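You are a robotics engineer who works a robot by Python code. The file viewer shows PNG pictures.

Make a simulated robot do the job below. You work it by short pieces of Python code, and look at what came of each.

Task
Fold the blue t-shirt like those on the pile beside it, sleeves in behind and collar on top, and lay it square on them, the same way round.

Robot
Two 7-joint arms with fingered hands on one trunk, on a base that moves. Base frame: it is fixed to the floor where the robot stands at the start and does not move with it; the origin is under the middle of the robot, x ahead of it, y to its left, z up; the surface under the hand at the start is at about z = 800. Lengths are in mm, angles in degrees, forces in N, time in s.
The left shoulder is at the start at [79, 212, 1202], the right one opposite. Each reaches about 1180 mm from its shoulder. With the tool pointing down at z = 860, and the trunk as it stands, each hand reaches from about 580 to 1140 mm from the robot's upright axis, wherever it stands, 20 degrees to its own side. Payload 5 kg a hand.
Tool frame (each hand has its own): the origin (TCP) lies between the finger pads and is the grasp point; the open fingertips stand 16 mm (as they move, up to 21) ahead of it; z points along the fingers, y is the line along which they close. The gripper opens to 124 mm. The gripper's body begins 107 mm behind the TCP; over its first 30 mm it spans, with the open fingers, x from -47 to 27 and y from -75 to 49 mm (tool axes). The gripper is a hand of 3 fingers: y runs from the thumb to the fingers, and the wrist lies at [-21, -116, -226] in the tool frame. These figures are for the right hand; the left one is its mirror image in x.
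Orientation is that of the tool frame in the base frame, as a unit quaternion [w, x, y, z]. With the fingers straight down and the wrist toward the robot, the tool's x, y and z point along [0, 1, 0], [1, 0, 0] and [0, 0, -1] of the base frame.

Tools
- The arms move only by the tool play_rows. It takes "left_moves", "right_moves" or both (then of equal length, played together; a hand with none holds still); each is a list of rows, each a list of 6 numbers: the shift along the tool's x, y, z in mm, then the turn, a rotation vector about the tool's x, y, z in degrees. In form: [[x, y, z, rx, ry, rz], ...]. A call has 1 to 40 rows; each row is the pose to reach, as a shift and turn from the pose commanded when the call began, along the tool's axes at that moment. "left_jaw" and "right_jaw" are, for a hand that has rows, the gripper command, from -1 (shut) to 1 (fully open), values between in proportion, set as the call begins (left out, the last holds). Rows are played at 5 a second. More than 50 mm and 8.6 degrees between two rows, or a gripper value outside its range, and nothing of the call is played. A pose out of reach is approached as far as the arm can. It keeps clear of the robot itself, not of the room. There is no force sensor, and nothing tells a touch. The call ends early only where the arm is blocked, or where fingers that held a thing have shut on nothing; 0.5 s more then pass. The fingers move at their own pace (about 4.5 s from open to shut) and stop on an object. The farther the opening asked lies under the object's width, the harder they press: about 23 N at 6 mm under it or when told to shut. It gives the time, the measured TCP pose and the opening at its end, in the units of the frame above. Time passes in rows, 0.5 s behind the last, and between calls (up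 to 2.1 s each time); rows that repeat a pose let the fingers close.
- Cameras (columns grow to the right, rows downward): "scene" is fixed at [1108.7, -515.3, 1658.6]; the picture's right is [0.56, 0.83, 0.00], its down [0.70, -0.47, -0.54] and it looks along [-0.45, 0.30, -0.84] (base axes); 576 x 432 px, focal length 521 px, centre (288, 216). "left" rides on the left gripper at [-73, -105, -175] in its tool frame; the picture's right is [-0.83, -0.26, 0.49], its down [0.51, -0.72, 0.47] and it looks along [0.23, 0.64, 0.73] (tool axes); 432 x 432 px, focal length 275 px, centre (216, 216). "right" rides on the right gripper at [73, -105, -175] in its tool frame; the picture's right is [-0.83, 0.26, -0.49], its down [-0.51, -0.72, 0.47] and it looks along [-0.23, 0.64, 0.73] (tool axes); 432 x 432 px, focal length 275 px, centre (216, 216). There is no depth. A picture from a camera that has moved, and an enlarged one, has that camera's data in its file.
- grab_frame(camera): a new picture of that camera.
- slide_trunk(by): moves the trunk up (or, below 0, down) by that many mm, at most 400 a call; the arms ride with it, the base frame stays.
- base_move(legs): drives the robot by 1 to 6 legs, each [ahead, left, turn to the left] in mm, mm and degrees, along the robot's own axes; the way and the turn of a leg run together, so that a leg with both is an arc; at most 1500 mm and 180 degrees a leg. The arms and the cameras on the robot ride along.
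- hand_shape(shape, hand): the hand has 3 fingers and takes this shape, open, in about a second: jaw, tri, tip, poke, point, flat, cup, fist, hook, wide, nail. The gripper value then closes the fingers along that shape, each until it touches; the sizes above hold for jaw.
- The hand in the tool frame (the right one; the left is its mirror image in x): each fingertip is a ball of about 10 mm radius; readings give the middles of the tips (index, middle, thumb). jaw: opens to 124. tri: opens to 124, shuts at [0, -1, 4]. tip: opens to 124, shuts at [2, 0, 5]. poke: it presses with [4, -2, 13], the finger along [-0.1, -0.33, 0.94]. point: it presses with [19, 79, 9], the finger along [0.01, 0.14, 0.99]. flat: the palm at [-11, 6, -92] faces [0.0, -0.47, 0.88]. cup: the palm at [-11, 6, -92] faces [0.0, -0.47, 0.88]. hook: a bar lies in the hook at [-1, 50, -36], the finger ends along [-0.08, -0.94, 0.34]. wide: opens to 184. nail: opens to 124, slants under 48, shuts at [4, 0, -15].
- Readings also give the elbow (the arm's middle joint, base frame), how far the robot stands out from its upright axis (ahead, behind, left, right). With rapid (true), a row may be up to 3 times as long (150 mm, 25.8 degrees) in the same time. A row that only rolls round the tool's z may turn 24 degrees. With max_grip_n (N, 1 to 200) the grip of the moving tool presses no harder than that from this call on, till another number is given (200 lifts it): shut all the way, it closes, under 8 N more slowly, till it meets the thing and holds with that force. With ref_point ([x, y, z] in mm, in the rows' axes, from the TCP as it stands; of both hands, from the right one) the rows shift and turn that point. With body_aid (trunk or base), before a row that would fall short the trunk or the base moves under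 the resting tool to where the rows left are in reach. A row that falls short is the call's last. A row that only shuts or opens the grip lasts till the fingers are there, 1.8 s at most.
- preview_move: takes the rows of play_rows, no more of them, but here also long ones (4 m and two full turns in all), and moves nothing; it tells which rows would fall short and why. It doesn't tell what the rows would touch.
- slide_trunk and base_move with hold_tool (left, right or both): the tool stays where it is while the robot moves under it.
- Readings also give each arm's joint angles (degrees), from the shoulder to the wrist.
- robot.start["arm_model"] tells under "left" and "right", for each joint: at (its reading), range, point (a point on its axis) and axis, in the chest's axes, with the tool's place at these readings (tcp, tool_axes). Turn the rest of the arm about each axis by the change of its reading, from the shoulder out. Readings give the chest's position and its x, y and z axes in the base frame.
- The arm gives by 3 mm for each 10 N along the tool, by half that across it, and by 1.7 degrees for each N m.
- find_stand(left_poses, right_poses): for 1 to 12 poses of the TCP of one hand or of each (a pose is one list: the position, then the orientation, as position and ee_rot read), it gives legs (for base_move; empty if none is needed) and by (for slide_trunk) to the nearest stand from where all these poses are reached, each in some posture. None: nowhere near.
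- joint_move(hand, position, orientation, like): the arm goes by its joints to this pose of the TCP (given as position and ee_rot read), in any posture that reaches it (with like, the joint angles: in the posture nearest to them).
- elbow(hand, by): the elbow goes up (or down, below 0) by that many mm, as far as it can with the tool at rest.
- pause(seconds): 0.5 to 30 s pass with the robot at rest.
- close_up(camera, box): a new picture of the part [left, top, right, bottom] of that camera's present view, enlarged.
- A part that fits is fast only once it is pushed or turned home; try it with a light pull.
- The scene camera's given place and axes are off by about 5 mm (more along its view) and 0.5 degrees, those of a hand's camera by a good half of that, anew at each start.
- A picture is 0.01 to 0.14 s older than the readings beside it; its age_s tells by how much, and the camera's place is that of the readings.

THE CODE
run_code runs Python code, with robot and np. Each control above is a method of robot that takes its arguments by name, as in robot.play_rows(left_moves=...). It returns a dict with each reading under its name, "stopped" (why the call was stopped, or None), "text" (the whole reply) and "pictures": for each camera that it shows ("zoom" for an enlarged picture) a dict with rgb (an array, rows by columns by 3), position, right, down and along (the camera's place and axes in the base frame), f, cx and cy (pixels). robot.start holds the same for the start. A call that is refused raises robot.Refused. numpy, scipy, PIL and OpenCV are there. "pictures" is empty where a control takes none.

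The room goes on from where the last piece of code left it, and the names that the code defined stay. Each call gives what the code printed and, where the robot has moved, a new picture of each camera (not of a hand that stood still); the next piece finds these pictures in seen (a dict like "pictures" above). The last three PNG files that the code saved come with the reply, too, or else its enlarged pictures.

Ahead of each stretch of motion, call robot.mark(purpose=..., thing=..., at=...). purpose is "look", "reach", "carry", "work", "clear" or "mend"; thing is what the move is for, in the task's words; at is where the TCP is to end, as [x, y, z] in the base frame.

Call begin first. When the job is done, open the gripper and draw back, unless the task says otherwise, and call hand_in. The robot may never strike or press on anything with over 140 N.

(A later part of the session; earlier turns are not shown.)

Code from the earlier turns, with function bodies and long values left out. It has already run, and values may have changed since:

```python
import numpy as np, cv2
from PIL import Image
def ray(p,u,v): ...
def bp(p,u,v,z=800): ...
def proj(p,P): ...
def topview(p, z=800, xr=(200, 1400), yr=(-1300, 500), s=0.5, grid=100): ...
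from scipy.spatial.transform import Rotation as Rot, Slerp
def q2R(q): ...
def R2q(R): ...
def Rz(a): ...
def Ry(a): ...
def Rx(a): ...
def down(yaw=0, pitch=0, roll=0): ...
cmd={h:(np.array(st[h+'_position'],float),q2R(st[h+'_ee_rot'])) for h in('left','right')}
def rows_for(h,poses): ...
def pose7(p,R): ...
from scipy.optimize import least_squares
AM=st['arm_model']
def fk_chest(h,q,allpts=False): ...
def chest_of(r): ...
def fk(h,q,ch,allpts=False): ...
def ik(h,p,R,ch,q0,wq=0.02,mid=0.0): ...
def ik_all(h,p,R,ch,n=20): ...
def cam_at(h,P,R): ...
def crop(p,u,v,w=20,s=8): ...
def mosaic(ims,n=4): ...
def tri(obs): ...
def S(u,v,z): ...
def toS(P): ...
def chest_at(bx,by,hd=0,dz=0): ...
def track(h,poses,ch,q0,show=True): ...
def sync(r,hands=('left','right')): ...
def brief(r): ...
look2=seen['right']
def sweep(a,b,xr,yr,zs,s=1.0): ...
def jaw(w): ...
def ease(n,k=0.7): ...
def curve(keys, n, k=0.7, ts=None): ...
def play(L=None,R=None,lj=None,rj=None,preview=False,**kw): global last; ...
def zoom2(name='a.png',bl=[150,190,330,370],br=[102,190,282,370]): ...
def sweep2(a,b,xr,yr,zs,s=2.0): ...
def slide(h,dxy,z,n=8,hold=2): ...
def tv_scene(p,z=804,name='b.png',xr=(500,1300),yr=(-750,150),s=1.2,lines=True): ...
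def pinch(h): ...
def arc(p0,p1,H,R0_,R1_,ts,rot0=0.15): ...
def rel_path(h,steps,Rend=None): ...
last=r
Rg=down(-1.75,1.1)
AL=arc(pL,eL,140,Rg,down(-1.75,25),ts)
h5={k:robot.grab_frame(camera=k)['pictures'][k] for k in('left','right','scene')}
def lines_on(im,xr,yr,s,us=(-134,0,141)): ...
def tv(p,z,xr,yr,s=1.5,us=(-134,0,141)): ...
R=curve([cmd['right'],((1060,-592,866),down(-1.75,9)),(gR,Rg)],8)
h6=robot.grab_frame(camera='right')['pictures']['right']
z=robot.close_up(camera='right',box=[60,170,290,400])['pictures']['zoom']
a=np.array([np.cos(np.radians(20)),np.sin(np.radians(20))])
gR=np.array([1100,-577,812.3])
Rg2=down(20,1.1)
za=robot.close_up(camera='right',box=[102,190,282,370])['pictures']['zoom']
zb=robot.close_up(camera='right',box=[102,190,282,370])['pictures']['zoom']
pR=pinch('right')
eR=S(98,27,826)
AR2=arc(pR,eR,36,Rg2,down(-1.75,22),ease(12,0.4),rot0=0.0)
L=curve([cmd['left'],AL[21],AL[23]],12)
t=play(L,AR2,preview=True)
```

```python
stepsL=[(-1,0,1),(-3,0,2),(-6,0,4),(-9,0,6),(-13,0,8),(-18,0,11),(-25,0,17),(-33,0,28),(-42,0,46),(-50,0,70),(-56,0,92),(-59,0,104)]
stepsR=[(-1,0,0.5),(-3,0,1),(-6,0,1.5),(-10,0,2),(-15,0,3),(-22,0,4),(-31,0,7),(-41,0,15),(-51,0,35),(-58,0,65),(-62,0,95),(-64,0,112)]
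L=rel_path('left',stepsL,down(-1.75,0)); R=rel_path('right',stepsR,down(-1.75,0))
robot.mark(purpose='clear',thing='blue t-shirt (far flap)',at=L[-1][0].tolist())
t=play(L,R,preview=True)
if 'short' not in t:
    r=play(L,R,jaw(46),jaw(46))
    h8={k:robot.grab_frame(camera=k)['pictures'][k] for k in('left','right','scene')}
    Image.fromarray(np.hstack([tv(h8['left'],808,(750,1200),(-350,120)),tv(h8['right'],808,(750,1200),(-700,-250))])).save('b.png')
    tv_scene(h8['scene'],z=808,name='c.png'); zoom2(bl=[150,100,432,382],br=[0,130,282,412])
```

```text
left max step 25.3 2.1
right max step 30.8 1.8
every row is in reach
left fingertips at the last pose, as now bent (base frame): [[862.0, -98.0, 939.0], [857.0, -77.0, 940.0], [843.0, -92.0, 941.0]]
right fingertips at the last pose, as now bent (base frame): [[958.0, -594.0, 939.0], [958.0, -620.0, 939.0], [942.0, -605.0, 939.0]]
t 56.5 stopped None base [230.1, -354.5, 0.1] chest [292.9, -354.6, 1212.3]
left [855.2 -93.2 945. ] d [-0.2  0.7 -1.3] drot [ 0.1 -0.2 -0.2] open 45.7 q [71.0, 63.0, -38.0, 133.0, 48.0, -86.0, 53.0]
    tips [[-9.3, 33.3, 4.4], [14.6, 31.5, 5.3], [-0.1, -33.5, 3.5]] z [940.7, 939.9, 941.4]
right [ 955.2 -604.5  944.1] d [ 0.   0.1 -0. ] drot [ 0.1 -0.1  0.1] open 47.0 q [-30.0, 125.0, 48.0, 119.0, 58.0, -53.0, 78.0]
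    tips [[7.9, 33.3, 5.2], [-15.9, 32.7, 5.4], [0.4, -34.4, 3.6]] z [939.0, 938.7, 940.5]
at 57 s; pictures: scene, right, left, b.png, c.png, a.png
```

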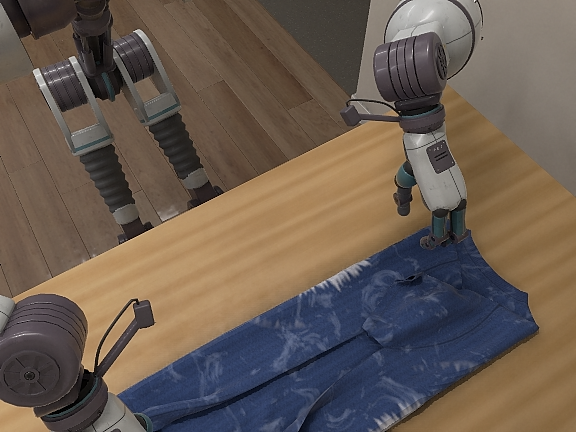

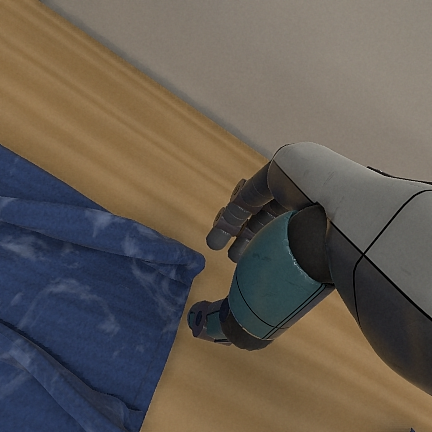

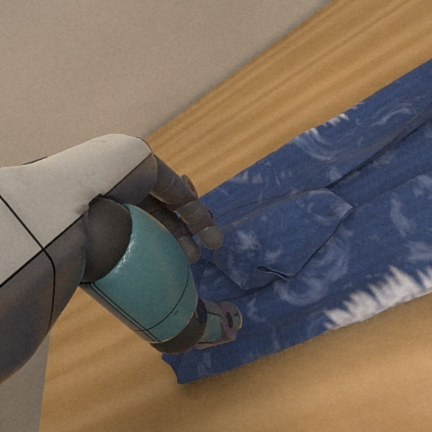

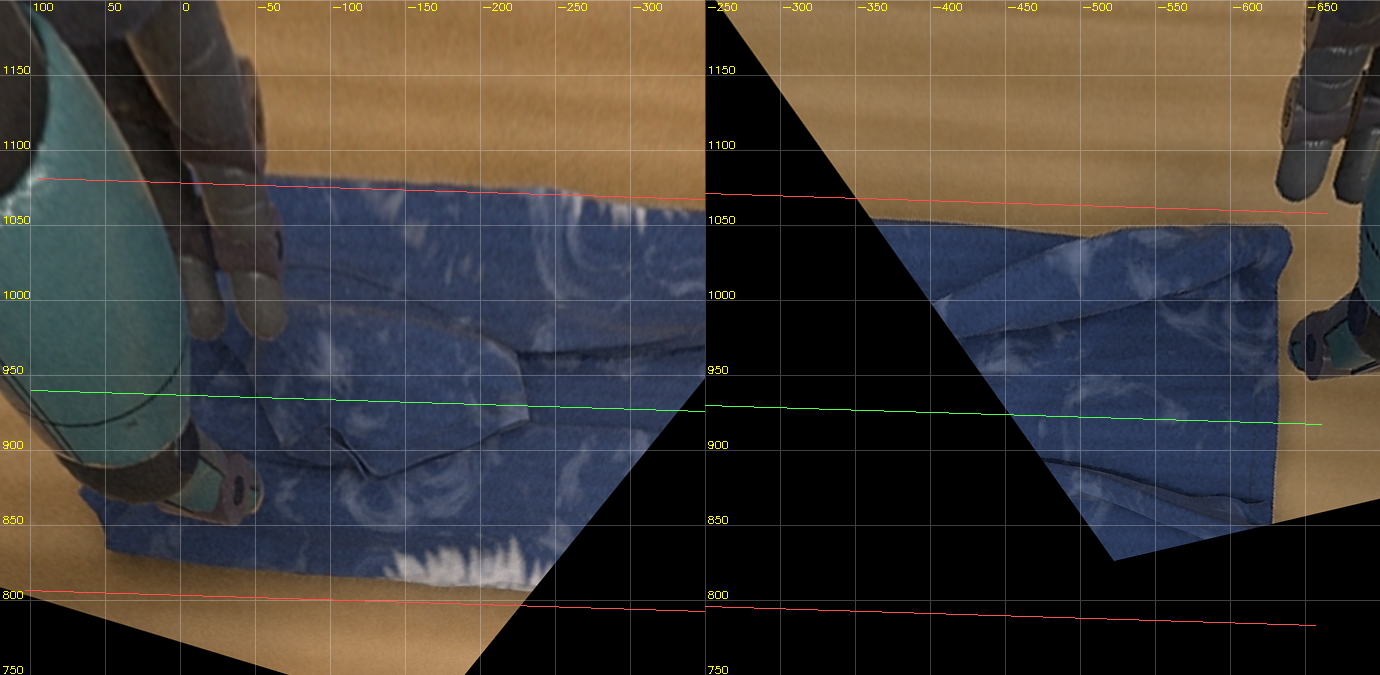

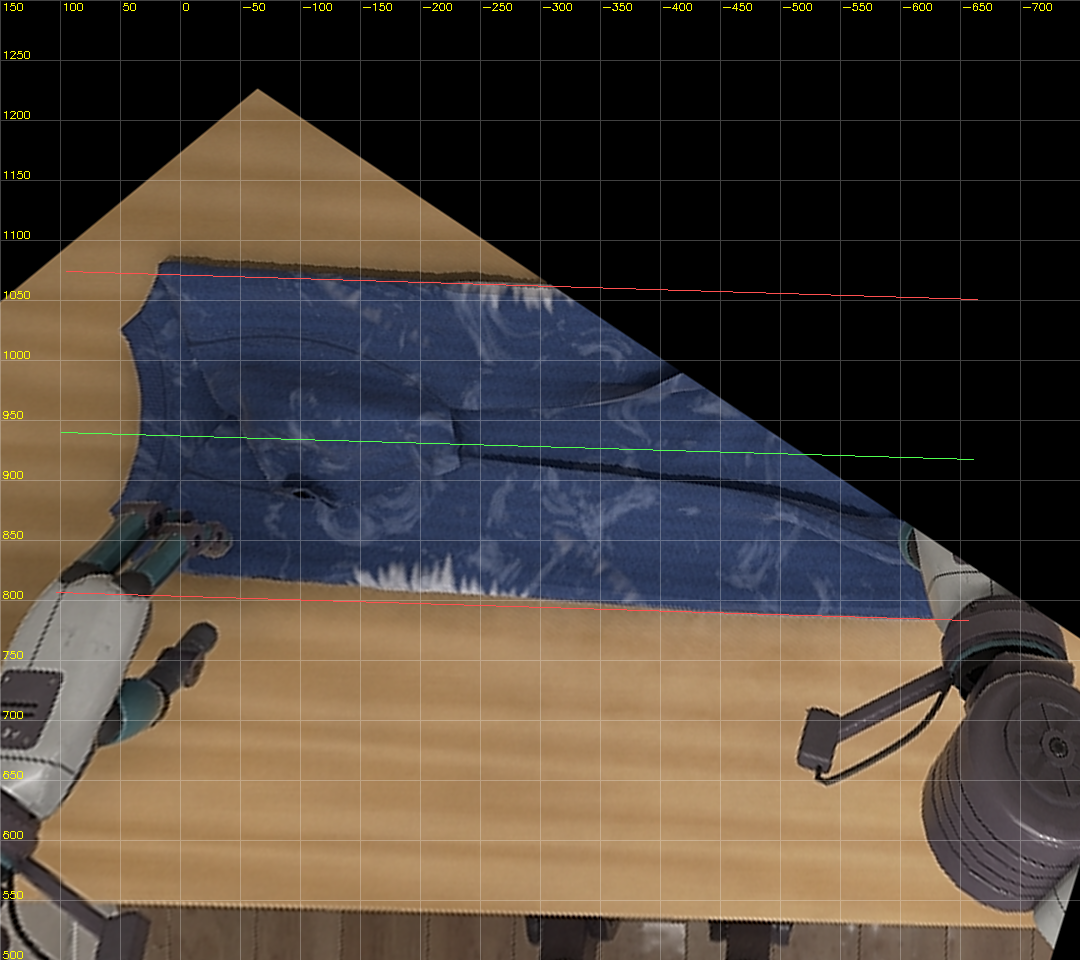

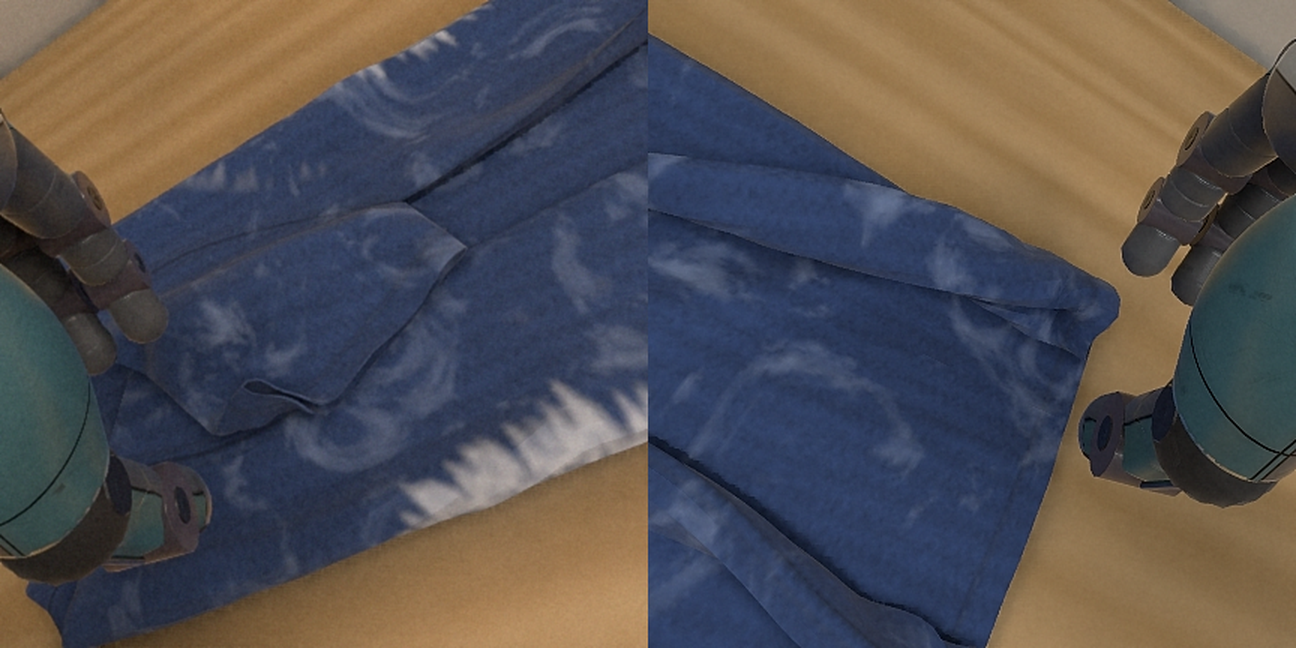

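```python
TH=np.radians(3.6); O=np.array([915,-631.])
EU=np.array([np.cos(TH),-np.sin(TH)]); EV=np.array([np.sin(TH),np.cos(TH)])
def seq(h,yaw):
    u=103 if h=='left' else -103
    return [(S(u,628,815),down(yaw)),(S(u,500,980),down(yaw,-4)),(S(u,345,1040),down(yaw,-10)),(S(u,82,835),down(yaw,-22)),(S(u,30,930),down(yaw,-5)),(S(u,295,815),down(yaw)),(S(u,100,1200),down(yaw))]
res=[]
for hd in(-30,-45,-60):
  for bx in(200,290):
    for by in(-150,0,120):
        ch=chest_at(bx,by,hd); o=[]
        for h,yaw,q0 in(('left',-100,[71,63,-38,110,48,-80,53]),('right',-74,[60,70,-40,100,50,-70,50])):
            t=np.array(track(h,seq(h,yaw),ch,q0,show=False)); o+= [round(t[:,0].max(),1),round(t[:,2].min())]
        res.append((hd,bx,by,*o)); print(res[-1])
print([bp(look2,u,v,z).round() for u,v,z in[(240,256,800),(30,40,800),(141,308,0),(45,208,0)]])
```

```text
(-30, 200, -150, np.float64(0.0), 26, np.float64(44.0), 0)
(-30, 200, 0, np.float64(59.1), 0, np.float64(0.0), 0)
(-30, 200, 120, np.float64(76.0), 0, np.float64(0.0), 1)
(-30, 290, -150, np.float64(0.0), 26, np.float64(31.1), 0)
(-30, 290, 0, np.float64(0.0), 18, np.float64(0.0), 0)
(-30, 290, 120, np.float64(64.6), 0, np.float64(0.0), 0)
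(-45, 200, -150, np.float64(0.0), 26, np.float64(107.7), 0)
(-45, 200, 0, np.float64(0.0), 25, np.float64(35.2), 0)
(-45, 200, 120, np.float64(54.2), 0, np.float64(0.0), 1)
(-45, 290, -150, np.float64(0.0), 32, np.float64(79.2), 0)
(-45, 290, 0, np.float64(0.0), 33, np.float64(16.1), 0)
(-45, 290, 120, np.float64(94.5), 0, np.float64(0.0), 0)
(-60, 200, -150, np.float64(0.0), 30, np.float64(141.8), 0)
(-60, 200, 0, np.float64(0.0), 30, np.float64(93.9), 0)
(-60, 200, 120, np.float64(78.3), 0, np.float64(47.1), 0)
(-60, 290, -150, np.float64(0.0), 5, np.float64(111.8), 0)
(-60, 290, 0, np.float64(0.0), 33, np.float64(55.7), 0)
(-60, 290, 120, np.float64(0.0), 34, np.float64(14.7), 0)
[array([  584., -1553.,   800.]), array([ 1329., -1567.,   800.]), array([  631., -1583.,     0.]), array([ 1279., -1601.,     0.])]
at 57 s; pictures: none, as the robot has not moved
```

```python
qL=last['left_joint angles']; qR=last['right_joint angles']
print('present stand'); ch=chest_at(230,-354,0)
track('left',[cmd['left'],(S(60,600,900),down(-50))]+seq('left',-100)[:5],ch,qL)
def seqR(yaw):
    u=-103
    return [(S(u,628,815),down(yaw)),(S(u,500,980),down(yaw,4)),(S(u,345,1040),down(yaw,10)),(S(u,82,835),down(yaw,22)),(S(u,30,930),down(yaw,5))]
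track('right',[cmd['right'],(S(-60,300,950),down(45))]+seqR(90),ch,qR)
print('turned stand'); ch=chest_at(290,0,-38)
track('left',seq('left',-100),ch,qL); track('right',seq('right',-70),ch,[60,70,-40,100,50,-70,50])
for p,R in seq('right',-70): print([q.round().tolist() for q in ik_all('right',p,R,ch,10)])
```

```text
present stand
l [855. -94. 946.] [ 78.  66. -47. 132.  50. -83.  55.] err 0.0 0.0 margin 12 elbow [ 488.  281. 1074.]
l [1013.  -36.  900.] [ 80.  54. -42.  93.  83. -70. -24.] err 0.0 0.0 margin 45 elbow [ 554.  230. 1032.]
l [1057.  -11.  815.] [ 92.  40. -54.  57. 100. -92. -89.] err 0.0 0.0 margin 23 elbow [ 657.  141. 1040.]
l [1049. -138.  980.] [106.  39. -64.  72. 106. -91. -68.] err 0.0 0.0 margin 24 elbow [ 691.  133. 1125.]
l [1039. -293. 1040.] [116.  29. -73.  75. 104. -88. -53.] err 0.0 0.0 margin 27 elbow [ 743.   54. 1182.]
l [1023. -556.  835.] [109.  -1. -85.  56.  88. -77. -45.] err 0.0 0.0 margin 22 elbow [ 776. -188. 1112.]
l [1020. -608.  930.] [110.   1. -76.  58.  97. -74. -47.] err 0.0 0.0 margin 24 elbow [ 779. -174. 1125.]
r [ 955. -605.  944.] [-30. 126.  48. 118.  59. -53.  78.] err 0.0 0.0 margin 21 elbow [ 578. -941. 1332.]
r [ 874. -328.  950.] [-41. 143.  64. 120.  67. -42.  51.] err 0.0 0.0 margin 4 elbow [ 692. -828. 1320.]
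r [852.   2. 815.] [-66. 147.  76. 115.  76. -21.  -2.] err 207.9 19.3 margin 0 elbow [ 724. -799. 1150.]
r [ 844. -126.  980.] [-63. 147.  90. 114.  93. -39. -10.] err 77.3 10.5 margin 0 elbow [ 727. -798. 1178.]
r [ 834. -280. 1040.] [-48. 141.  80. 113. 117. -40. -27.] err 0.0 0.0 margin 6 elbow [ 692. -844. 1279.]
r [ 817. -543.  835.] [-59. 114.  63. 109. 152. -40. -92.] err 0.0 0.0 margin 7 elbow [ 531. -992. 1189.]
r [ 814. -595.  930.] [-35. 113.  52. 115. 133. -49. -66.] err 0.0 0.0 margin 29 elbow [ 507. -998. 1271.]
turned stand
l [1057.  -11.  815.] [ 38.  68.  -9. 101.  97. -70. -52.] err 0.0 0.0 margin 43 elbow [ 800.  426. 1021.]
l [1049. -138.  980.] [ 76.  61. -30. 103.  92. -84. -31.] err 0.0 0.0 margin 31 elbow [ 889.  318. 1053.]
l [1039. -293. 1040.] [102.  47. -54.  92.  88. -88. -21.] err 0.0 0.0 margin 27 elbow [ 949.  168. 1115.]
l [1023. -556.  835.] [105.  10. -72.  46.  76. -78. -29.] err 0.0 0.0 margin 33 elbow [ 877. -128. 1093.]
l [1020. -608.  930.] [107.  13. -65.  52.  82. -70. -29.] err 0.0 0.0 margin 36 elbow [ 893. -109. 1112.]
l [1036. -343.  815.] [ 88.  46. -61.  88.  86. -60. -30.] err 0.0 0.0 margin 55 elbow [ 922.  182. 1028.]
l [1024. -538. 1200.] [123.  21. -63.  60.  92. -82. -23.] err 0.0 0.0 margin 33 elbow [ 927.  -49. 1240.]
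r [852.   2. 815.] [ 107.  -20. -102.   95.   58. -115.  146.] err 0.0 0.0 margin 0 elbow [ 676. -320. 1099.]
r [ 844. -126.  980.] [ 135.   -5. -100.  108.   81. -102.  143.] err 0.0 0.0 margin 13 elbow [ 628. -438. 1319.]
r [ 834. -280. 1040.] [ 140.   15. -100.  112.   85.  -95.  127.] err 0.0 0.0 margin 20 elbow [ 516. -559. 1356.]
r [ 817. -543.  835.] [ 118.   37. -101.   98.   72.  -79.   96.] err 0.0 0.0 margin 36 elbow [ 379. -667. 1180.]
r [ 814. -595.  930.] [123.  40. -98. 105.  59. -88.  99.] err 0.0 0.0 margin 27 elbow [ 353. -676. 1215.]
r [ 831. -330.  815.] [ 116.   16. -107.  112.   52. -100.  132.] err 0.0 0.0 margin 15 elbow [ 529. -579. 1162.]
r [ 818. -525. 1200.] [ 145.   34.  -93.  105.   76. -102.   98.] err 0.0 0.0 margin 13 elbow [ 373. -636. 1374.]
[[116.0, -22.0, -107.0, 95.0, 67.0, -107.0, 150.0], [118.0, -23.0, -108.0, 95.0, -111.0, 105.0, -29.0]]
[[140.0, -6.0, -103.0, 108.0, 85.0, -97.0, 144.0], [141.0, -6.0, -104.0, 108.0, -94.0, 95.0, -36.0]]
[[142.0, 14.0, -102.0, 112.0, -94.0, 93.0, -53.0], [141.0, 15.0, -101.0, 112.0, 85.0, -94.0, 127.0]]
[[115.0, 37.0, -97.0, 98.0, -111.0, 82.0, -85.0], [120.0, 36.0, -104.0, 98.0, 73.0, -78.0, 97.0], [-50.0, 147.0, 62.0, 98.0, -100.0, 68.0, -81.0]]
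[[100.0, 38.0, -68.0, 105.0, 44.0, -103.0, 87.0], [120.0, 40.0, -95.0, 105.0, 57.0, -89.0, 98.0], [-43.0, 143.0, 63.0, 105.0, 67.0, -77.0, 105.0], [66.0, -10.0, -4.0, 105.0, 153.0, 113.0, -157.0], [-42.0, 144.0, 61.0, 105.0, -112.0, 75.0, -75.0], [126.0, 40.0, -102.0, 105.0, -120.0, 86.0, -80.0], [132.0, 38.0, -110.0, 105.0, -116.0, 81.0, -77.0]]
[[47.0, -13.0, -35.0, 112.0, -38.0, -112.0, 47.0], [126.0, 12.0, -116.0, 112.0, -121.0, 91.0, -43.0]]
[[148.0, 33.0, -97.0, 105.0, -102.0, 99.0, -82.0], [-29.0, 147.0, 78.0, 105.0, 80.0, -96.0, 99.0], [146.0, 34.0, -95.0, 105.0, 77.0, -101.0, 98.0]]
at 57 s; pictures: none, as the robot has not moved
```

```python
def seq2(h,y1,y2):
    u=103 if h=='left' else -103
    return [(S(u,628,815),down(y1)),(S(u,500,980),down(y1,-4)),(S(u,345,1040),down(y1,-10)),(S(u,82,835),down(y1,-22)),(S(u,30,930),down(y1,-5)),(S(u,295,815),down(y2)),(S(u,200,1200),down(y2))]
for hd in(-22,-30,-38):
  for bx in(240,300):
    for by in(-40,20,80):
        ch=chest_at(bx,by,hd); o=[]
        for h,y1,y2,q0 in(('left',-95,-95,[71,63,-38,110,48,-80,53]),('right',-52,-70,[100,20,-90,100,50,-90,110])):
            t=np.array(track(h,seq2(h,y1,y2),ch,q0,show=False)); o+= [h[0],float(round(t[:,0].max(),1)),t[:,2].round().astype(int).tolist()]
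        print(hd,bx,by,*o)
```

```text
-22 240 -40 l 8.6 [37, 31, 31, 4, 9, 49, 32] r 0.0 [10, 17, 20, 37, 31, 12, 6]
-22 240 20 l 62.2 [38, 32, 32, 1, 2, 0, 27] r 0.0 [11, 17, 21, 39, 34, 13, 6]
-22 240 80 l 59.5 [39, 33, 32, 0, 0, 0, 18] r 0.0 [12, 18, 21, 40, 37, 15, 6]
-22 300 -40 l 0.0 [41, 32, 31, 14, 19, 54, 35] r 0.0 [8, 16, 19, 32, 24, 9, 4]
-22 300 20 l 11.0 [41, 34, 32, 0, 2, 47, 33] r 0.0 [9, 17, 19, 37, 29, 10, 4]
-22 300 80 l 38.5 [42, 34, 33, 0, 0, 41, 25] r 0.0 [10, 17, 20, 40, 35, 12, 4]
-30 240 -40 l 0.0 [40, 31, 29, 22, 27, 53, 32] r 0.0 [7, 17, 22, 38, 32, 13, 9]
-30 240 20 l 78.6 [41, 32, 30, 7, 7, 0, 29] r 0.0 [11, 18, 23, 39, 35, 14, 9]
-30 240 80 l 61.1 [41, 33, 31, 7, 7, 0, 31] r 0.0 [13, 19, 23, 40, 38, 16, 10]
-30 300 -40 l 0.0 [42, 32, 29, 28, 31, 54, 34] r 0.0 [7, 16, 21, 37, 28, 11, 8]
-30 300 20 l 0.0 [43, 33, 31, 15, 21, 55, 34] r 0.0 [9, 17, 22, 39, 33, 12, 8]
-30 300 80 l 87.9 [44, 34, 32, 4, 5, 0, 32] r 0.0 [11, 18, 22, 40, 37, 14, 8]
-38 240 -40 l 0.0 [44, 30, 26, 37, 40, 55, 31] r 0.0 [0, 15, 23, 38, 33, 15, 11]
-38 240 20 l 0.0 [45, 32, 28, 16, 29, 54, 32] r 0.0 [7, 18, 24, 39, 36, 16, 12]
-38 240 80 l 77.1 [45, 33, 30, 7, 7, 0, 28] r 0.0 [13, 19, 25, 40, 39, 18, 13]
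-38 300 -40 l 0.0 [40, 36, 31, 38, 43, 49, 33] r 0.0 [1, 16, 22, 38, 32, 13, 10]
-38 300 20 l 0.0 [40, 33, 28, 31, 34, 54, 33] r 0.0 [8, 18, 23, 39, 35, 14, 11]
-38 300 80 l 2.5 [41, 34, 30, 7, 22, 53, 33] r 0.0 [11, 19, 24, 40, 38, 16, 11]
at 57 s; pictures: none, as the robot has not moved
```

```python
def to_now(P,R,stance):
    bx,by,hd=stance; nx,ny,nh=last['robot x, y, heading']
    M=Rz(nh-hd); return M@(np.array(P)-[bx,by,0])+[nx,ny,0],M@R
for stance in[(280,20,-36),(280,40,-40)]:
    Ls=[pose7(*to_now(p,R,stance)) for p,R in seq2('left',-95,-95)]; Rs=[pose7(*to_now(p,R,stance)) for p,R in seq2('right',-52,-70)]
    print(stance,robot.find_stand(left_poses=Ls,right_poses=Rs)['text'])
ch=chest_at(280,20,-36)
track('left',seq2('left',-95,-95),ch,qL); track('right',seq2('right',-52,-70),ch,[100,20,-90,100,50,-90,110])
for (p,R),(p2,R2) in zip(seq2('left',-95,-95),seq2('right',-52,-70)):
    print('cam gap',np.linalg.norm(cam_at('left',p,R)['position']-cam_at('right',p2,R2)['position']).round())
```

```text
(280, 20, -36) legs: [[150.0, 0.0, 0.0]]
by: 0.0
(280, 40, -40) legs: [[150.0, 0.0, 0.0]]
by: 0.0
l [1057.  -11.  815.] [ 48.  65. -17. 100.  92. -69. -46.] err 0.0 0.0 margin 44 elbow [ 796.  434. 1008.]
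l [1049. -138.  980.] [ 82.  57. -36. 101.  88. -83. -26.] err 0.0 0.0 margin 32 elbow [ 885.  324. 1053.]
l [1039. -293. 1040.] [105.  42. -57.  89.  86. -86. -17.] err 0.0 0.0 margin 29 elbow [ 938.  172. 1123.]
l [1023. -556.  835.] [107.   2. -72.  34.  76. -76. -30.] err 0.0 0.0 margin 25 elbow [ 836. -145. 1107.]
l [1020. -608.  930.] [109.   7. -66.  44.  80. -68. -28.] err 0.0 0.0 margin 30 elbow [ 862. -115. 1125.]
l [1036. -343.  815.] [ 90.  42. -63.  85.  82. -60. -25.] err 0.0 0.0 margin 55 elbow [ 910.  184. 1025.]
l [1030. -438. 1200.] [121.  29. -62.  71.  92. -82. -17.] err 0.0 0.0 margin 33 elbow [ 935.   52. 1228.]
r [852.   2. 815.] [ 111.  -14. -104.  102.   52. -106.  132.] err 0.0 0.0 margin 9 elbow [ 667. -344. 1124.]
r [ 844. -126.  980.] [132.   3. -99. 113.  72. -97. 126.] err 0.0 0.0 margin 18 elbow [ 604. -463. 1301.]
r [ 834. -280. 1040.] [136.  22. -96. 114.  78. -92. 108.] err 0.0 0.0 margin 23 elbow [ 489. -574. 1323.]
r [ 817. -543.  835.] [115.  40. -97.  95.  71. -76.  75.] err 0.0 0.0 margin 39 elbow [ 365. -653. 1164.]
r [ 814. -595.  930.] [117.  46. -91. 104.  56. -80.  78.] err 0.0 0.0 margin 35 elbow [ 317. -667. 1184.]
r [ 831. -330.  815.] [ 114.   20. -104.  111.   49. -101.  128.] err 0.0 0.0 margin 14 elbow [ 511. -572. 1142.]
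r [ 825. -425. 1200.] [ 146.   29.  -94.  107.   80. -104.  106.] err 0.0 0.0 margin 11 elbow [ 413. -591. 1394.]
cam gap 152.0
cam gap 143.0
cam gap 131.0
cam gap 107.0
cam gap 141.0
cam gap 112.0
cam gap 112.0
at 57 s; pictures: scene
```

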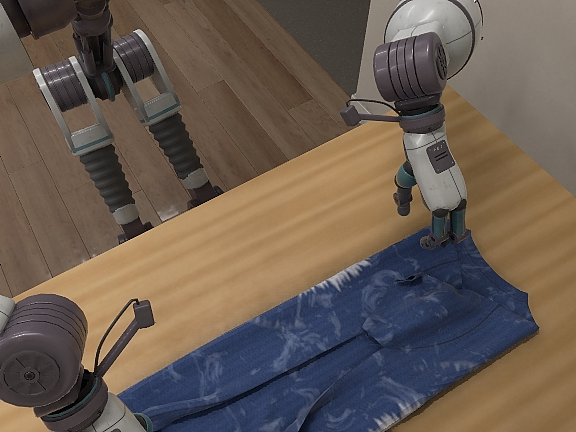

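```python
for stance in[(280,20,-36),(310,-10,-38)]:
    print(stance)
    for h,sq in(('left',seq2('left',-95,-95)),('right',seq2('right',-52,-70))):
        for p,R in sq:
            P_,R_=to_now(p,R,stance)
            t=robot.find_stand(**{h+'_poses':[pose7(P_,R_)]})['text'].replace('\n',' ')
            t2=robot.preview_move(**{h+'_moves':rows_for(h,[(P_,R_)])})['text'].split('\n')[0]
            print(h,p.round(),t,'|',t2[:230])
```

```text
(280, 20, -36)
left [1057.  -11.  815.] legs: [] by: 0.0 | every row is in reach
left [1049. -138.  980.] legs: [] by: 0.0 | every row is in reach
left [1039. -293. 1040.] legs: [] by: 0.0 | every row is in reach
left [1023. -556.  835.] legs: [[150.0, -75.0, 0.0]] by: 0.0 | every row is in reach
left [1020. -608.  930.] legs: [[150.0, 0.0, 0.0]] by: 0.0 | every row is in reach
left [1036. -343.  815.] legs: [] by: 0.0 | every row is in reach
left [1030. -438. 1200.] legs: [[75.0, 0.0, 0.0]] by: 0.0 | every row is in reach
right [852.   2. 815.] legs: [] by: 0.0 | right hand would fall short: row 1 (row 1: joint 1, 2 at its end (1 is at the shoulder); short by 358.0 mm and 8.0 degrees; another posture of the arm reaches the last pose; with body_aid the robot looks for a place from which the
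right [ 844. -126.  980.] legs: [] by: -100.0 | right hand would fall short: row 1 (row 1: joint 2 at its end (1 is at the shoulder); short by 229.0 mm and 6.0 degrees; the last pose is in reach with the trunk moved by -100.0 mm; with body_aid the robot looks for a place from w
right [ 834. -280. 1040.] legs: [] by: 0.0 | right hand would fall short: row 1 (row 1: joint 2 at its end (1 is at the shoulder); short by 93.0 mm and 4.0 degrees; another posture of the arm reaches the last pose; with body_aid the robot looks for a place from which the row
right [ 817. -543.  835.] legs: [] by: 0.0 | every row is in reach
right [ 814. -595.  930.] legs: [] by: 0.0 | every row is in reach
right [ 831. -330.  815.] legs: [] by: 0.0 | right hand would fall short: row 1 (row 1: joint 1, 2 at its end (1 is at the shoulder); short by 92.0 mm and 9.0 degrees; another posture of the arm reaches the last pose; with body_aid the robot looks for a place from which the 
right [ 825. -425. 1200.] legs: [] by: 0.0 | right hand would fall short: row 1 (row 1: joint 2 at its end (1 is at the shoulder); short by 35.0 mm and 3.0 degrees; another posture of the arm reaches the last pose; with body_aid the robot looks for a place from which the row
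(310, -10, -38)
left [1057.  -11.  815.] legs: [] by: 0.0 | every row is in reach
left [1049. -138.  980.] legs: [] by: 0.0 | every row is in reach
left [1039. -293. 1040.] legs: [] by: 0.0 | every row is in reach
left [1023. -556.  835.] legs: [[150.0, 0.0, 0.0]] by: 0.0 | every row is in reach
left [1020. -608.  930.] legs: [[75.0, -75.0, 0.0]] by: 0.0 | every row is in reach
left [1036. -343.  815.] legs: [] by: 0.0 | every row is in reach
left [1030. -438. 1200.] legs: [] by: 0.0 | every row is in reach
right [852.   2. 815.] legs: [] by: 0.0 | right hand would fall short: row 1 (row 1: joint 1, 2 at its end (1 is at the shoulder); short by 389.0 mm and 7.0 degrees; another posture of the arm reaches the last pose; with body_aid the robot looks for a place from which the
right [ 844. -126.  980.] legs: [] by: 100.0 | right hand would fall short: row 1 (row 1: joint 2 at its end (1 is at the shoulder); short by 259.0 mm and 6.0 degrees; the last pose is in reach with the trunk moved by 100.0 mm; with body_aid the robot looks for a place from wh
right [ 834. -280. 1040.] legs: [] by: 0.0 | right hand would fall short: row 1 (row 1: joint 2 at its end (1 is at the shoulder); short by 119.0 mm and 4.0 degrees; another posture of the arm reaches the last pose; with body_aid the robot looks for a place from which the ro
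right [ 817. -543.  835.] legs: [] by: 0.0 | every row is in reach
right [ 814. -595.  930.] legs: [] by: 0.0 | every row is in reach
right [ 831. -330.  815.] legs: [] by: 0.0 | right hand would fall short: row 1 (row 1: joint 1, 2 at its end (1 is at the shoulder); short by 115.0 mm and 10.0 degrees; another posture of the arm reaches the last pose; with body_aid the robot looks for a place from which th
right [ 825. -425. 1200.] legs: [] by: 0.0 | right hand would fall short: row 1 (row 1: joint 2 at its end (1 is at the shoulder); short by 54.0 mm and 5.0 degrees; another posture of the arm reaches the last pose; with body_aid the robot looks for a place from which the row
at 57 s; pictures: scene
```

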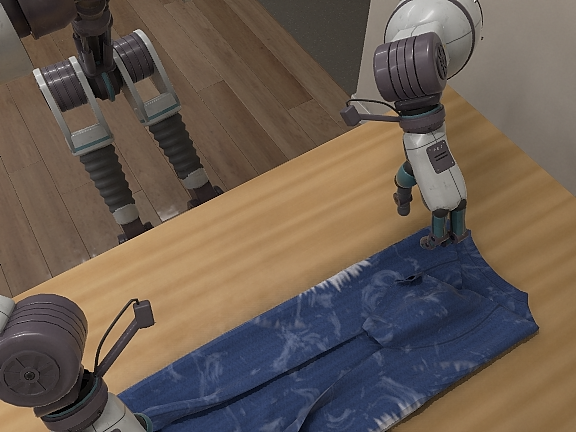

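```python
def seq3(h,y1,y2):
    u=103 if h=='left' else -103
    return [(S(u,628,815),down(y1)),(S(u,590,910),down(y1)),(S(u,500,985),down(y1,-2)),(S(u,345,1035),down(y1,-5)),(S(u,82,835),down(y1,-10)),(S(u,35,900),down(y1,3)),(S(u,295,815),down(y2)),(S(u,270,1000),down(y2)),(S(u,200,1200),down(y2))]
for stance in[(290,50,-34),(290,70,-40)]:
    print(stance); ch=chest_at(*stance)
    for h,sq,q0 in(('left',seq3('left',-95,-95),qL),('right',seq3('right',-42,-70),[100,20,-90,100,50,-90,110])):
        tr=track(h,sq,ch,q0,show=False)
        for (p,R),m in zip(sq,tr):
            P_,R_=to_now(p,R,stance)
            t=robot.find_stand(**{h+'_poses':[pose7(P_,R_)]})['text'].replace('\n',' ')
            t2=robot.preview_move(**{h+'_moves':rows_for(h,[(P_,R_)])})['text'].split('\n')[0]
            print(h,p.round(),np.round(m),t,'|','ok' if 'every' in t2 else ('other posture' if 'another posture' in t2 else t2[:200]))
```

```text
(290, 50, -34)
left [1057.  -11.  815.] [ 0.  0. 43.] legs: [] by: 0.0 | ok
left [1055.  -49.  910.] [ 0.  0. 41.] legs: [] by: 0.0 | ok
left [1049. -138.  985.] [ 0.  0. 36.] legs: [] by: 0.0 | ok
left [1039. -293. 1035.] [ 0.  0. 35.] legs: [] by: 0.0 | ok
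left [1023. -556.  835.] [ 0.  0. 26.] legs: [[150.0, -75.0, 0.0]] by: 0.0 | ok
left [1020. -603.  900.] [ 0.  0. 27.] legs: [[150.0, 0.0, 0.0]] by: 0.0 | ok
left [1036. -343.  815.] [ 0.  0. 55.] legs: [] by: 0.0 | ok
left [1035. -368. 1000.] [ 0.  0. 44.] legs: [] by: 0.0 | ok
left [1030. -438. 1200.] [ 0.  0. 34.] legs: [[75.0, 0.0, 0.0]] by: 0.0 | ok
right [852.   2. 815.] [ 0.  0. 13.] legs: [] by: 0.0 | other posture
right [849. -36. 910.] [ 0.  0. 17.] legs: [] by: 100.0 | right hand would fall short: row 1 (row 1: joint 1, 2 at its end (1 is at the shoulder); short by 254.0 mm and 3.0 degrees; the last pose is in reach with the trunk moved by 50.0 mm; with body_aid the
right [ 844. -126.  985.] [ 0.  0. 22.] legs: [] by: -100.0 | right hand would fall short: row 1 (row 1: joint 2 at its end (1 is at the shoulder); short by 169.0 mm and 2.0 degrees; the last pose is in reach with the trunk moved by -50.0 mm; with body_aid the r
right [ 834. -280. 1035.] [ 0.  0. 24.] legs: [] by: 0.0 | other posture
right [ 817. -543.  835.] [ 0.  0. 41.] legs: [] by: 0.0 | ok
right [ 814. -590.  900.] [ 0.  0. 35.] legs: [] by: 0.0 | ok
right [ 831. -330.  815.] [ 0.  0. 13.] legs: [] by: 0.0 | other posture
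right [ 829. -355. 1000.] [ 0.  0. 14.] legs: [] by: 0.0 | other posture
right [ 825. -425. 1200.] [ 0.  0. 11.] legs: [] by: 0.0 | ok
(290, 70, -40)
left [1057.  -11.  815.] [ 0.  0. 41.] legs: [] by: 0.0 | ok
left [1055.  -49.  910.] [ 0.  0. 39.] legs: [] by: 0.0 | ok
left [1049. -138.  985.] [ 0.  0. 36.] legs: [] by: 0.0 | ok
left [1039. -293. 1035.] [ 0.  0. 33.] legs: [] by: 0.0 | ok
left [1023. -556.  835.] [ 0.  0. 32.] legs: [[150.0, 0.0, 0.0]] by: 0.0 | ok
left [1020. -603.  900.] [ 0.  0. 33.] legs: [[150.0, 0.0, 0.0]] by: 0.0 | ok
left [1036. -343.  815.] [ 0.  0. 55.] legs: [] by: 0.0 | ok
left [1035. -368. 1000.] [ 0.  0. 44.] legs: [] by: 0.0 | ok
left [1030. -438. 1200.] [ 0.  0. 34.] legs: [[75.0, 0.0, 0.0]] by: 0.0 | ok
right [852.   2. 815.] [ 0.  0. 14.] legs: [] by: 0.0 | other posture
right [849. -36. 910.] [ 0.  0. 17.] legs: [] by: 100.0 | right hand would fall short: row 1 (row 1: joint 1, 2 at its end (1 is at the shoulder); short by 286.0 mm and 0.0 degrees; the last pose is in reach with the trunk moved by 50.0 mm; with body_aid the
right [ 844. -126.  985.] [ 0.  0. 23.] legs: [] by: -100.0 | right hand would fall short: row 1 (row 1: joint 2 at its end (1 is at the shoulder); short by 205.0 mm and 1.0 degrees; the last pose is in reach with the trunk moved by -50.0 mm; with body_aid the r
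right [ 834. -280. 1035.] [ 0.  0. 27.] legs: [] by: 0.0 | other posture
right [ 817. -543.  835.] [ 0.  0. 46.] legs: [] by: 0.0 | ok
right [ 814. -590.  900.] [ 0.  0. 41.] legs: [] by: 0.0 | ok
right [ 831. -330.  815.] [ 0.  0. 15.] legs: [] by: 0.0 | other posture
right [ 829. -355. 1000.] [ 0.  0. 16.] legs: [] by: 0.0 | other posture
right [ 825. -425. 1200.] [ 0.  0. 14.] legs: [] by: 0.0 | other posture
at 57 s; pictures: scene
```

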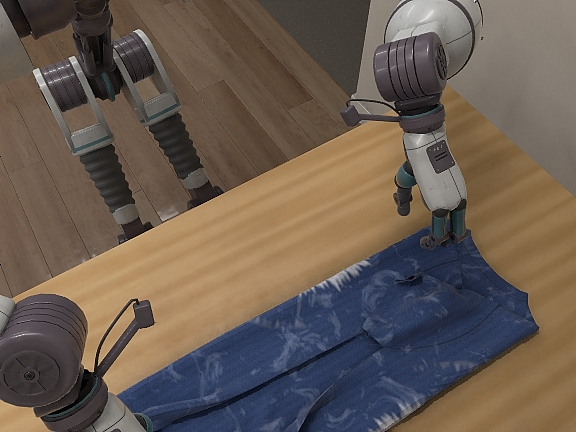

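```python
def leg_to(bx,by,hd):
    nx,ny,nh=last['robot x, y, heading']; th=hd-nh
    d=Rz(-nh-th/2)@np.array([bx-nx,by-ny,0]); k=np.sinc(np.radians(th/2)/np.pi)
    return [float(d[0]/k),float(d[1]/k),float(th)]
robot.mark(purpose='reach',thing='blue t-shirt (shoulders)',at=S(103,628,850).tolist())
lg=leg_to(290,60,-38); print(lg)
r=robot.base_move(legs=[lg]); last=r; sync(r); brief(r)
```

```text
[-79.40734435977625, 419.16750149909024, -38.1]
t 60.9 stopped None base [286.4, 64.2, -37.5] chest [339.1, 25.4, 1212.5]
left [ 943.7 -110.3  944.9] d [0. 0. 0.] drot [0. 0. 0.] open 45.7 q [71.0, 63.0, -38.0, 133.0, 48.0, -86.0, 53.0]
    tips [[-9.3, 33.3, 4.4], [14.6, 31.5, 5.3], [-0.1, -33.5, 3.5]] z [940.7, 939.8, 941.2]
right [ 711.1 -576.8  943.6] d [0. 0. 0.] drot [0. 0. 0.] open 47.0 q [-30.0, 125.0, 48.0, 119.0, 58.0, -53.0, 78.0]
    tips [[7.9, 33.3, 5.2], [-15.9, 32.7, 5.4], [0.4, -34.4, 3.6]] z [938.4, 938.2, 940.0]
at 61 s; pictures: scene, right, left
```

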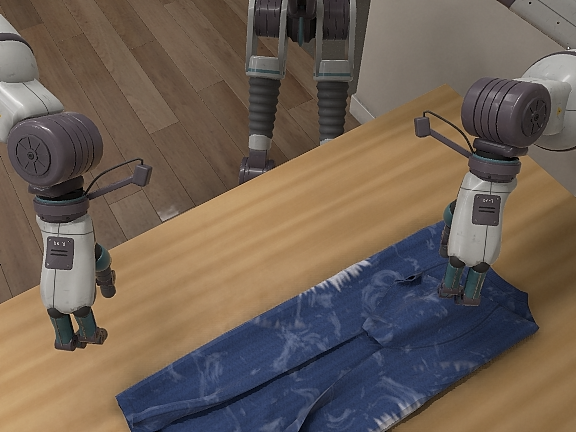

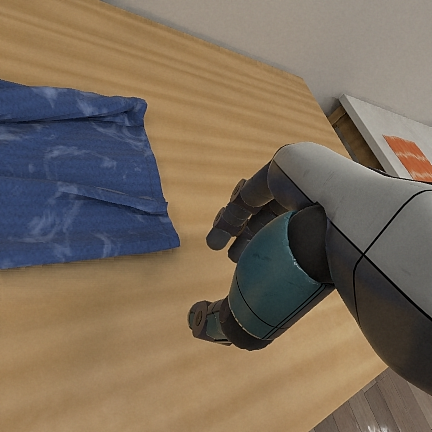

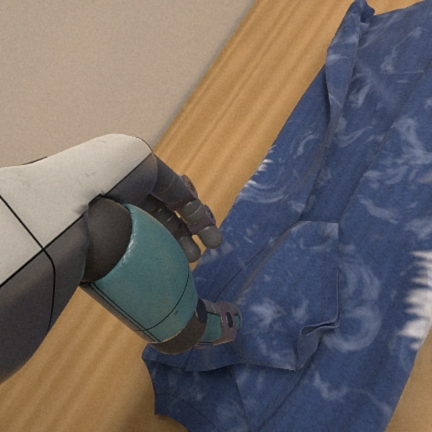

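```python
ch=chest_of(last); qR=np.array(last['right_joint angles'])
RL=down(-97,1.1); RR=down(-50,1.1)
for zt in(880,910):
    Pt=S(-100,632,zt)
    q,e1,e2=ik('right',Pt,RR,ch,[111,-10,-100,102,52,-106,128],wq=0.01,mid=1.0); print(q.round(),e1,e2)
    for t in np.linspace(0,1,11):
        p,R,pts=fk('right',qR+(q-qR)*t,ch,True); print(round(t,1),p.round(),'z axis',R[:,2].round(2),'elbow',pts[3].round())
L=curve([cmd['left'],(S(103,630,860),RL)],11)
t=play(L,None,preview=True)
```

```text
[ 122.  -11. -104.  109.   60. -102.  133.] 0.0027293907288876715 0.0009582503986957178
0.0 [ 711. -577.  943.] z axis [ 0.  0. -1.] elbow [ 206. -615. 1330.]
0.1 [ 582. -704.  955.] z axis [ 0.04  0.01 -1.  ] elbow [  80. -596. 1317.]
0.2 [ 478. -749.  918.] z axis [ 0.14  0.11 -0.98] elbow [ -11. -568. 1250.]
0.3 [ 447. -727.  843.] z axis [ 0.27  0.25 -0.93] elbow [ -48. -545. 1147.]
0.4 [ 503. -654.  771.] z axis [ 0.39  0.41 -0.82] elbow [ -18. -532. 1035.]
0.5 [ 619. -542.  741.] z axis [ 0.42  0.58 -0.7 ] elbow [  71. -529.  947.]
0.6 [ 745. -402.  765.] z axis [ 0.34  0.71 -0.62] elbow [ 205. -529.  905.]
0.7 [ 833. -248.  819.] z axis [ 0.19  0.75 -0.63] elbow [ 355. -519.  921.]
0.8 [ 867. -110.  866.] z axis [ 0.03  0.65 -0.76] elbow [ 496. -487.  991.]
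0.9 [863. -18. 883.] z axis [-0.05  0.39 -0.92] elbow [ 604. -426. 1096.]
1.0 [855.   6. 880.] z axis [ 0.01 -0.01 -1.  ] elbow [ 668. -335. 1213.]
[ 126.  -11. -102.  109.   63. -102.  133.] 0.0026957648946849843 0.0009392103448512568
0.0 [ 711. -577.  943.] z axis [ 0.  0. -1.] elbow [ 206. -615. 1330.]
0.1 [ 585. -703.  960.] z axis [ 0.05  0.02 -1.  ] elbow [  80. -596. 1319.]
0.2 [ 484. -748.  927.] z axis [ 0.16  0.11 -0.98] elbow [ -12. -568. 1251.]
0.3 [ 456. -727.  857.] z axis [ 0.3   0.25 -0.92] elbow [ -47. -545. 1148.]
0.4 [ 516. -657.  791.] z axis [ 0.42  0.42 -0.81] elbow [ -15. -535. 1037.]
0.5 [ 634. -547.  769.] z axis [ 0.45  0.58 -0.68] elbow [  77. -534.  951.]
0.6 [ 759. -406.  798.] z axis [ 0.37  0.72 -0.59] elbow [ 213. -536.  914.]
0.7 [ 844. -252.  856.] z axis [ 0.2   0.76 -0.61] elbow [ 364. -527.  936.]
0.8 [ 874. -111.  903.] z axis [ 0.04  0.67 -0.75] elbow [ 503. -494. 1013.]
0.9 [866. -17. 918.] z axis [-0.04  0.4  -0.92] elbow [ 608. -430. 1124.]
1.0 [855.   6. 910.] z axis [ 0.01 -0.01 -1.  ] elbow [ 666. -334. 1243.]
left max step 22.1 7.3
every row is in reach
left fingertips at the last pose, as now bent (base frame): [[1044.0, -40.0, 855.0], [1068.0, -42.0, 855.0], [1061.0, 26.0, 855.0]]
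at 61 s; pictures: scene
```

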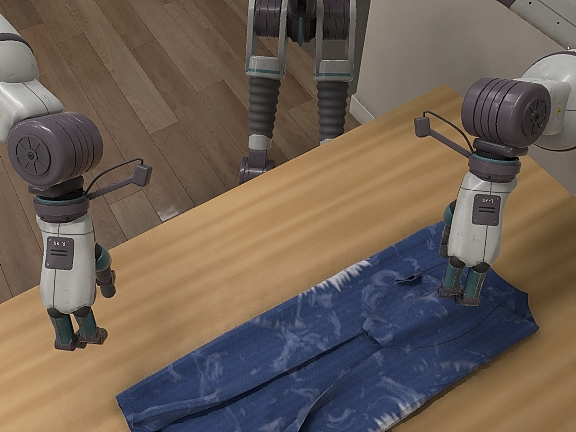

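```python
def path_stats(h,q0,q1,ch):
    Ps=np.array([fk(h,q0+(q1-q0)*t,ch)[0] for t in np.linspace(0,1,21)])
    d=Ps[-1]-Ps[0]; tt=np.clip((Ps-Ps[0])@d/(d@d+1e-9),0,1); dev=np.linalg.norm(Ps-Ps[0]-np.outer(tt,d),axis=1).max()
    return round(Ps[:,2].min()),round(dev),round(np.linalg.norm(np.diff(Ps,axis=0),axis=1).sum())
for Pt in[(720,-500,960),(730,-430,1000),(760,-330,1000),(760,-330,1080),(800,-200,1050)]:
    for q0 in([40,60,-20,120,40,-90,60],[70,50,-45,120,40,-90,70],[100,40,-75,120,50,-90,90]):
        q,e1,e2=ik('right',np.array(Pt,float),down(-43),ch,q0,wq=0.05,mid=1.0)
        print(Pt,q.round(),round(e1,1),'elbow',fk('right',q,ch,True)[2][3].round(),path_stats('right',qR,q,ch))
```

```text
(720, -500, 960) [  73.   40.  -34.  125.   35. -105.   52.] 0.0 elbow [ 267. -557.  947.] (887, 326, 780)
(720, -500, 960) [ 82.  48. -47. 125.  42. -98.  61.] 0.0 elbow [ 243. -594. 1015.] (897, 312, 746)
(720, -500, 960) [105.  56. -74. 125.  49. -86.  72.] 0.0 elbow [ 225. -628. 1133.] (902, 303, 721)
(730, -430, 1000) [  79.   34.  -38.  129.   35. -115.   58.] 0.0 elbow [ 331. -551.  957.] (892, 320, 832)
(730, -430, 1000) [  88.   42.  -50.  129.   43. -108.   67.] 0.0 elbow [ 306. -591. 1023.] (904, 305, 793)
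(730, -430, 1000) [108.  49. -74. 129.  52. -95.  79.] 0.0 elbow [ 281. -626. 1145.] (916, 290, 754)
(760, -330, 1000) [  94.   31.  -59.  130.   41. -115.   78.] 0.1 elbow [ 398. -566. 1031.] (869, 306, 907)
(760, -330, 1000) [  94.   31.  -59.  130.   41. -115.   78.] 0.0 elbow [ 398. -566. 1031.] (869, 306, 907)
(760, -330, 1000) [ 111.   37.  -77.  130.   51. -103.   90.] 0.0 elbow [ 383. -602. 1145.] (888, 287, 857)
(760, -330, 1080) [ 107.   32.  -61.  129.   54. -115.   83.] 0.1 elbow [ 414. -587. 1124.] (924, 295, 882)
(760, -330, 1080) [ 107.   32.  -61.  129.   54. -115.   83.] 0.0 elbow [ 414. -587. 1124.] (924, 295, 882)
(760, -330, 1080) [ 117.   36.  -72.  129.   60. -107.   89.] 0.0 elbow [ 393. -602. 1194.] (937, 283, 850)
(800, -200, 1050) [ 114.   18.  -75.  126.   56. -115.  100.] 0.1 elbow [ 522. -527. 1167.] (874, 292, 1030)
(800, -200, 1050) [ 114.   18.  -75.  126.   56. -115.  100.] 0.0 elbow [ 522. -527. 1167.] (874, 292, 1030)
(800, -200, 1050) [ 117.   19.  -77.  126.   58. -113.  102.] 0.0 elbow [ 519. -531. 1188.] (880, 288, 1018)
at 61 s; pictures: none, as the robot has not moved
```

```python
def ik_elb(h,p,R,ch,q0,ez):
    rg=np.array(AM[h]['range']); q0=np.clip(np.array(q0,float),rg[:,0]+1e-3,rg[:,1]-1e-3)
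    def f(q):
        P,RR,pts=fk(h,q,ch,True)
        return np.r_[P-p,5*Rot.from_matrix(R.T@RR).as_rotvec(degrees=True),0.003*(q-q0),0.1*(pts[3][2]-ez)]
    s=least_squares(f,q0,bounds=(rg[:,0],rg[:,1]),max_nfev=200); return s.x
q=qR.copy()
for ez in range(1330,900,-30):
    q=ik_elb('right',cmd['right'][0],cmd['right'][1],ch,q,ez); P,_,pts=fk('right',q,ch,True); print(ez,q.round(),pts[3].round(),(P-cmd['right'][0]).round(1))
print()
R=curve([cmd['right'],((770,-300,960),down(-44)),(S(-100,632,870),RR)],20)
t=play(None,R,preview=True)
```

```text
1330 [-30. 125.  48. 119.  58. -53.  78.] [ 206. -615. 1330.] [-0.  0. -0.]
1300 [-36. 122.  56. 119.  58. -57.  75.] [ 197. -622. 1300.] [-0. -0. -0.]
1270 [-42. 120.  64. 119.  57. -60.  72.] [ 190. -627. 1270.] [-0. -0. -0.]
1240 [-49. 119.  73. 119.  56. -64.  70.] [ 184. -630. 1240.] [-0. -0. -0.]
1210 [-57. 118.  82. 119.  55. -67.  67.] [ 181. -631. 1210.] [-0.  0. -0.]
1180 [-65. 118.  92. 119.  54. -71.  65.] [ 179. -630. 1180.] [ 0.  0. -0.]
1150 [-66. 118.  93. 119.  54. -71.  64.] [ 178. -630. 1178.] [ 0.  0. -0.]
1120 [-66. 118.  93. 119.  54. -71.  64.] [ 179. -630. 1178.] [ 0.  0. -0.]
1090 [-66. 118.  93. 119.  54. -71.  64.] [ 179. -630. 1178.] [ 0.1  0.  -0.1]
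1060 [-66. 118.  93. 119.  54. -71.  64.] [ 179. -630. 1178.] [ 0.1  0.  -0.1]
1030 [-66. 118.  93. 119.  54. -71.  64.] [ 179. -630. 1178.] [ 0.1  0.  -0.1]
1000 [-66. 118.  93. 119.  54. -71.  64.] [ 179. -630. 1178.] [ 0.1  0.  -0.1]
970 [-66. 118.  93. 119.  54. -71.  64.] [ 179. -630. 1178.] [ 0.2  0.1 -0.2]
940 [-66. 118.  93. 119.  54. -71.  64.] [ 179. -630. 1178.] [ 0.2  0.1 -0.2]
910 [-66. 118.  93. 119.  53. -71.  64.] [ 179. -630. 1178.] [ 0.2  0.1 -0.2]

right max step 41.9 0.8
right hand would fall short: row 10, 11, 12, 13, 14, 15, 16, 17, 18, 19, 20 (row 10: joint 1, 2 at its end (1 is at the shoulder); short by 21.0 mm and 0.0 degrees; the last pose is in reach with the trunk moved by 50.0 mm; with body_aid the robot looks for a place from which the rows are in reach)
right fingertips at the last pose, as now bent (base frame): [[882.0, -13.0, 865.0], [864.0, -28.0, 865.0], [833.0, 33.0, 865.0]]
at 61 s; pictures: scene
```

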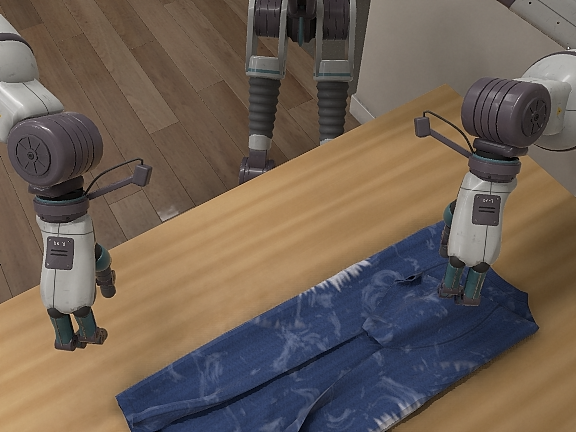

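```python
r=play(L,None)
Pt=S(-100,632,925)
robot.mark(purpose='reach',thing='blue t-shirt (near shoulder)',at=Pt.tolist())
try:
    r=robot.joint_move(hand='right',position=Pt.tolist(),orientation=R2q(RR),like=[126,-10,-102,109,63,-102,133]); last=r; cmd['right']=(Pt,RR); brief(r)
except robot.Refused as e: print('refused',e)
```

```text
t 63.5 stopped None base [286.5, 64.5, -37.5] chest [339.2, 26.8, 1212.2]
left [1057.8   -8.1  859.4] d [ 0.4  0.6 -0.6] drot [-0.   0.2 -0.1] open 45.7 q [63.0, 73.0, -36.0, 103.0, 101.0, -62.0, -43.0]
    tips [[-9.3, 33.3, 4.4], [14.6, 31.5, 5.3], [-0.1, -33.5, 3.5]] z [855.7, 854.7, 855.2]
right [ 711.5 -575.8  943.9] d [0.4 1.  0.3] drot [-0.1 -0.2 -0. ] open 47.0 q [-30.0, 125.0, 48.0, 119.0, 58.0, -53.0, 78.0]
    tips [[7.9, 33.3, 5.2], [-15.9, 32.7, 5.4], [0.4, -34.4, 3.6]] z [938.8, 938.6, 940.2]
t 72.8 stopped None base [286.5, 64.5, -37.5] chest [339.1, 26.9, 1211.8]
left [1057.2   -7.8  860. ] d [-0.2  0.9  0. ] drot [-0.   0.2  0. ] open 45.7 q [62.0, 73.0, -36.0, 103.0, 101.0, -61.0, -43.0]
    tips [[-9.3, 33.3, 4.4], [14.6, 31.5, 5.3], [-0.1, -33.5, 3.5]] z [856.3, 855.3, 855.8]
right [855.    7.2 924.9] d [ 0.1  1.2 -0.1] drot [0.2 0.  0.1] open 47.0 q [123.0, -10.0, -98.0, 110.0, 61.0, -106.0, 130.0]
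    tips [[7.9, 33.3, 5.2], [-15.9, 32.7, 5.4], [0.4, -34.4, 3.6]] z [920.3, 920.0, 920.8]
at 73 s; pictures: scene, right, left
```

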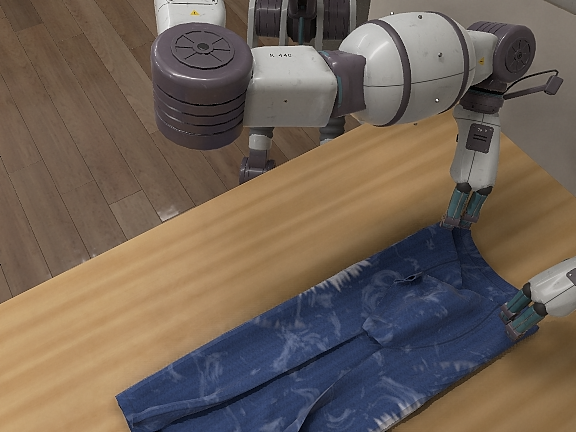

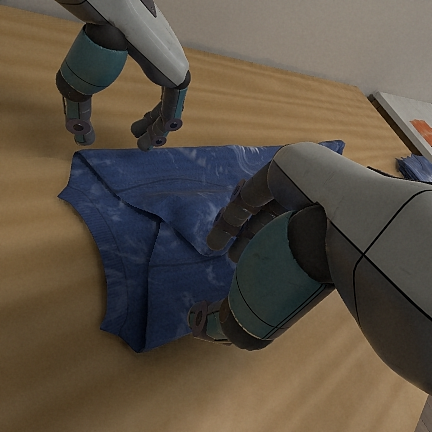

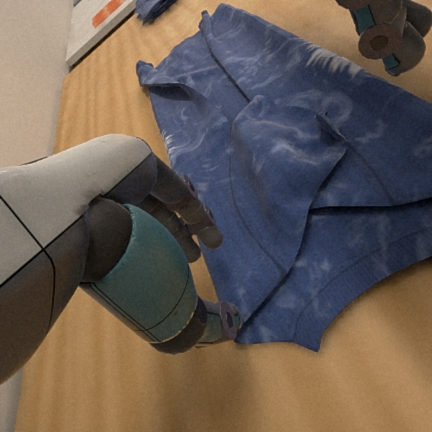

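```python
h9=dict(seen)
Image.fromarray(np.hstack([tv(h9['left'],806,(780,1130),(-150,110),2.5,(-103,0,103)),tv(h9['right'],806,(780,1130),(-150,110),2.5,(-103,0,103))])).save('b.png')
tv_scene(h9['scene'],z=806,name='c.png')
```

```text
at 73 s; pictures: b.png, c.png
```

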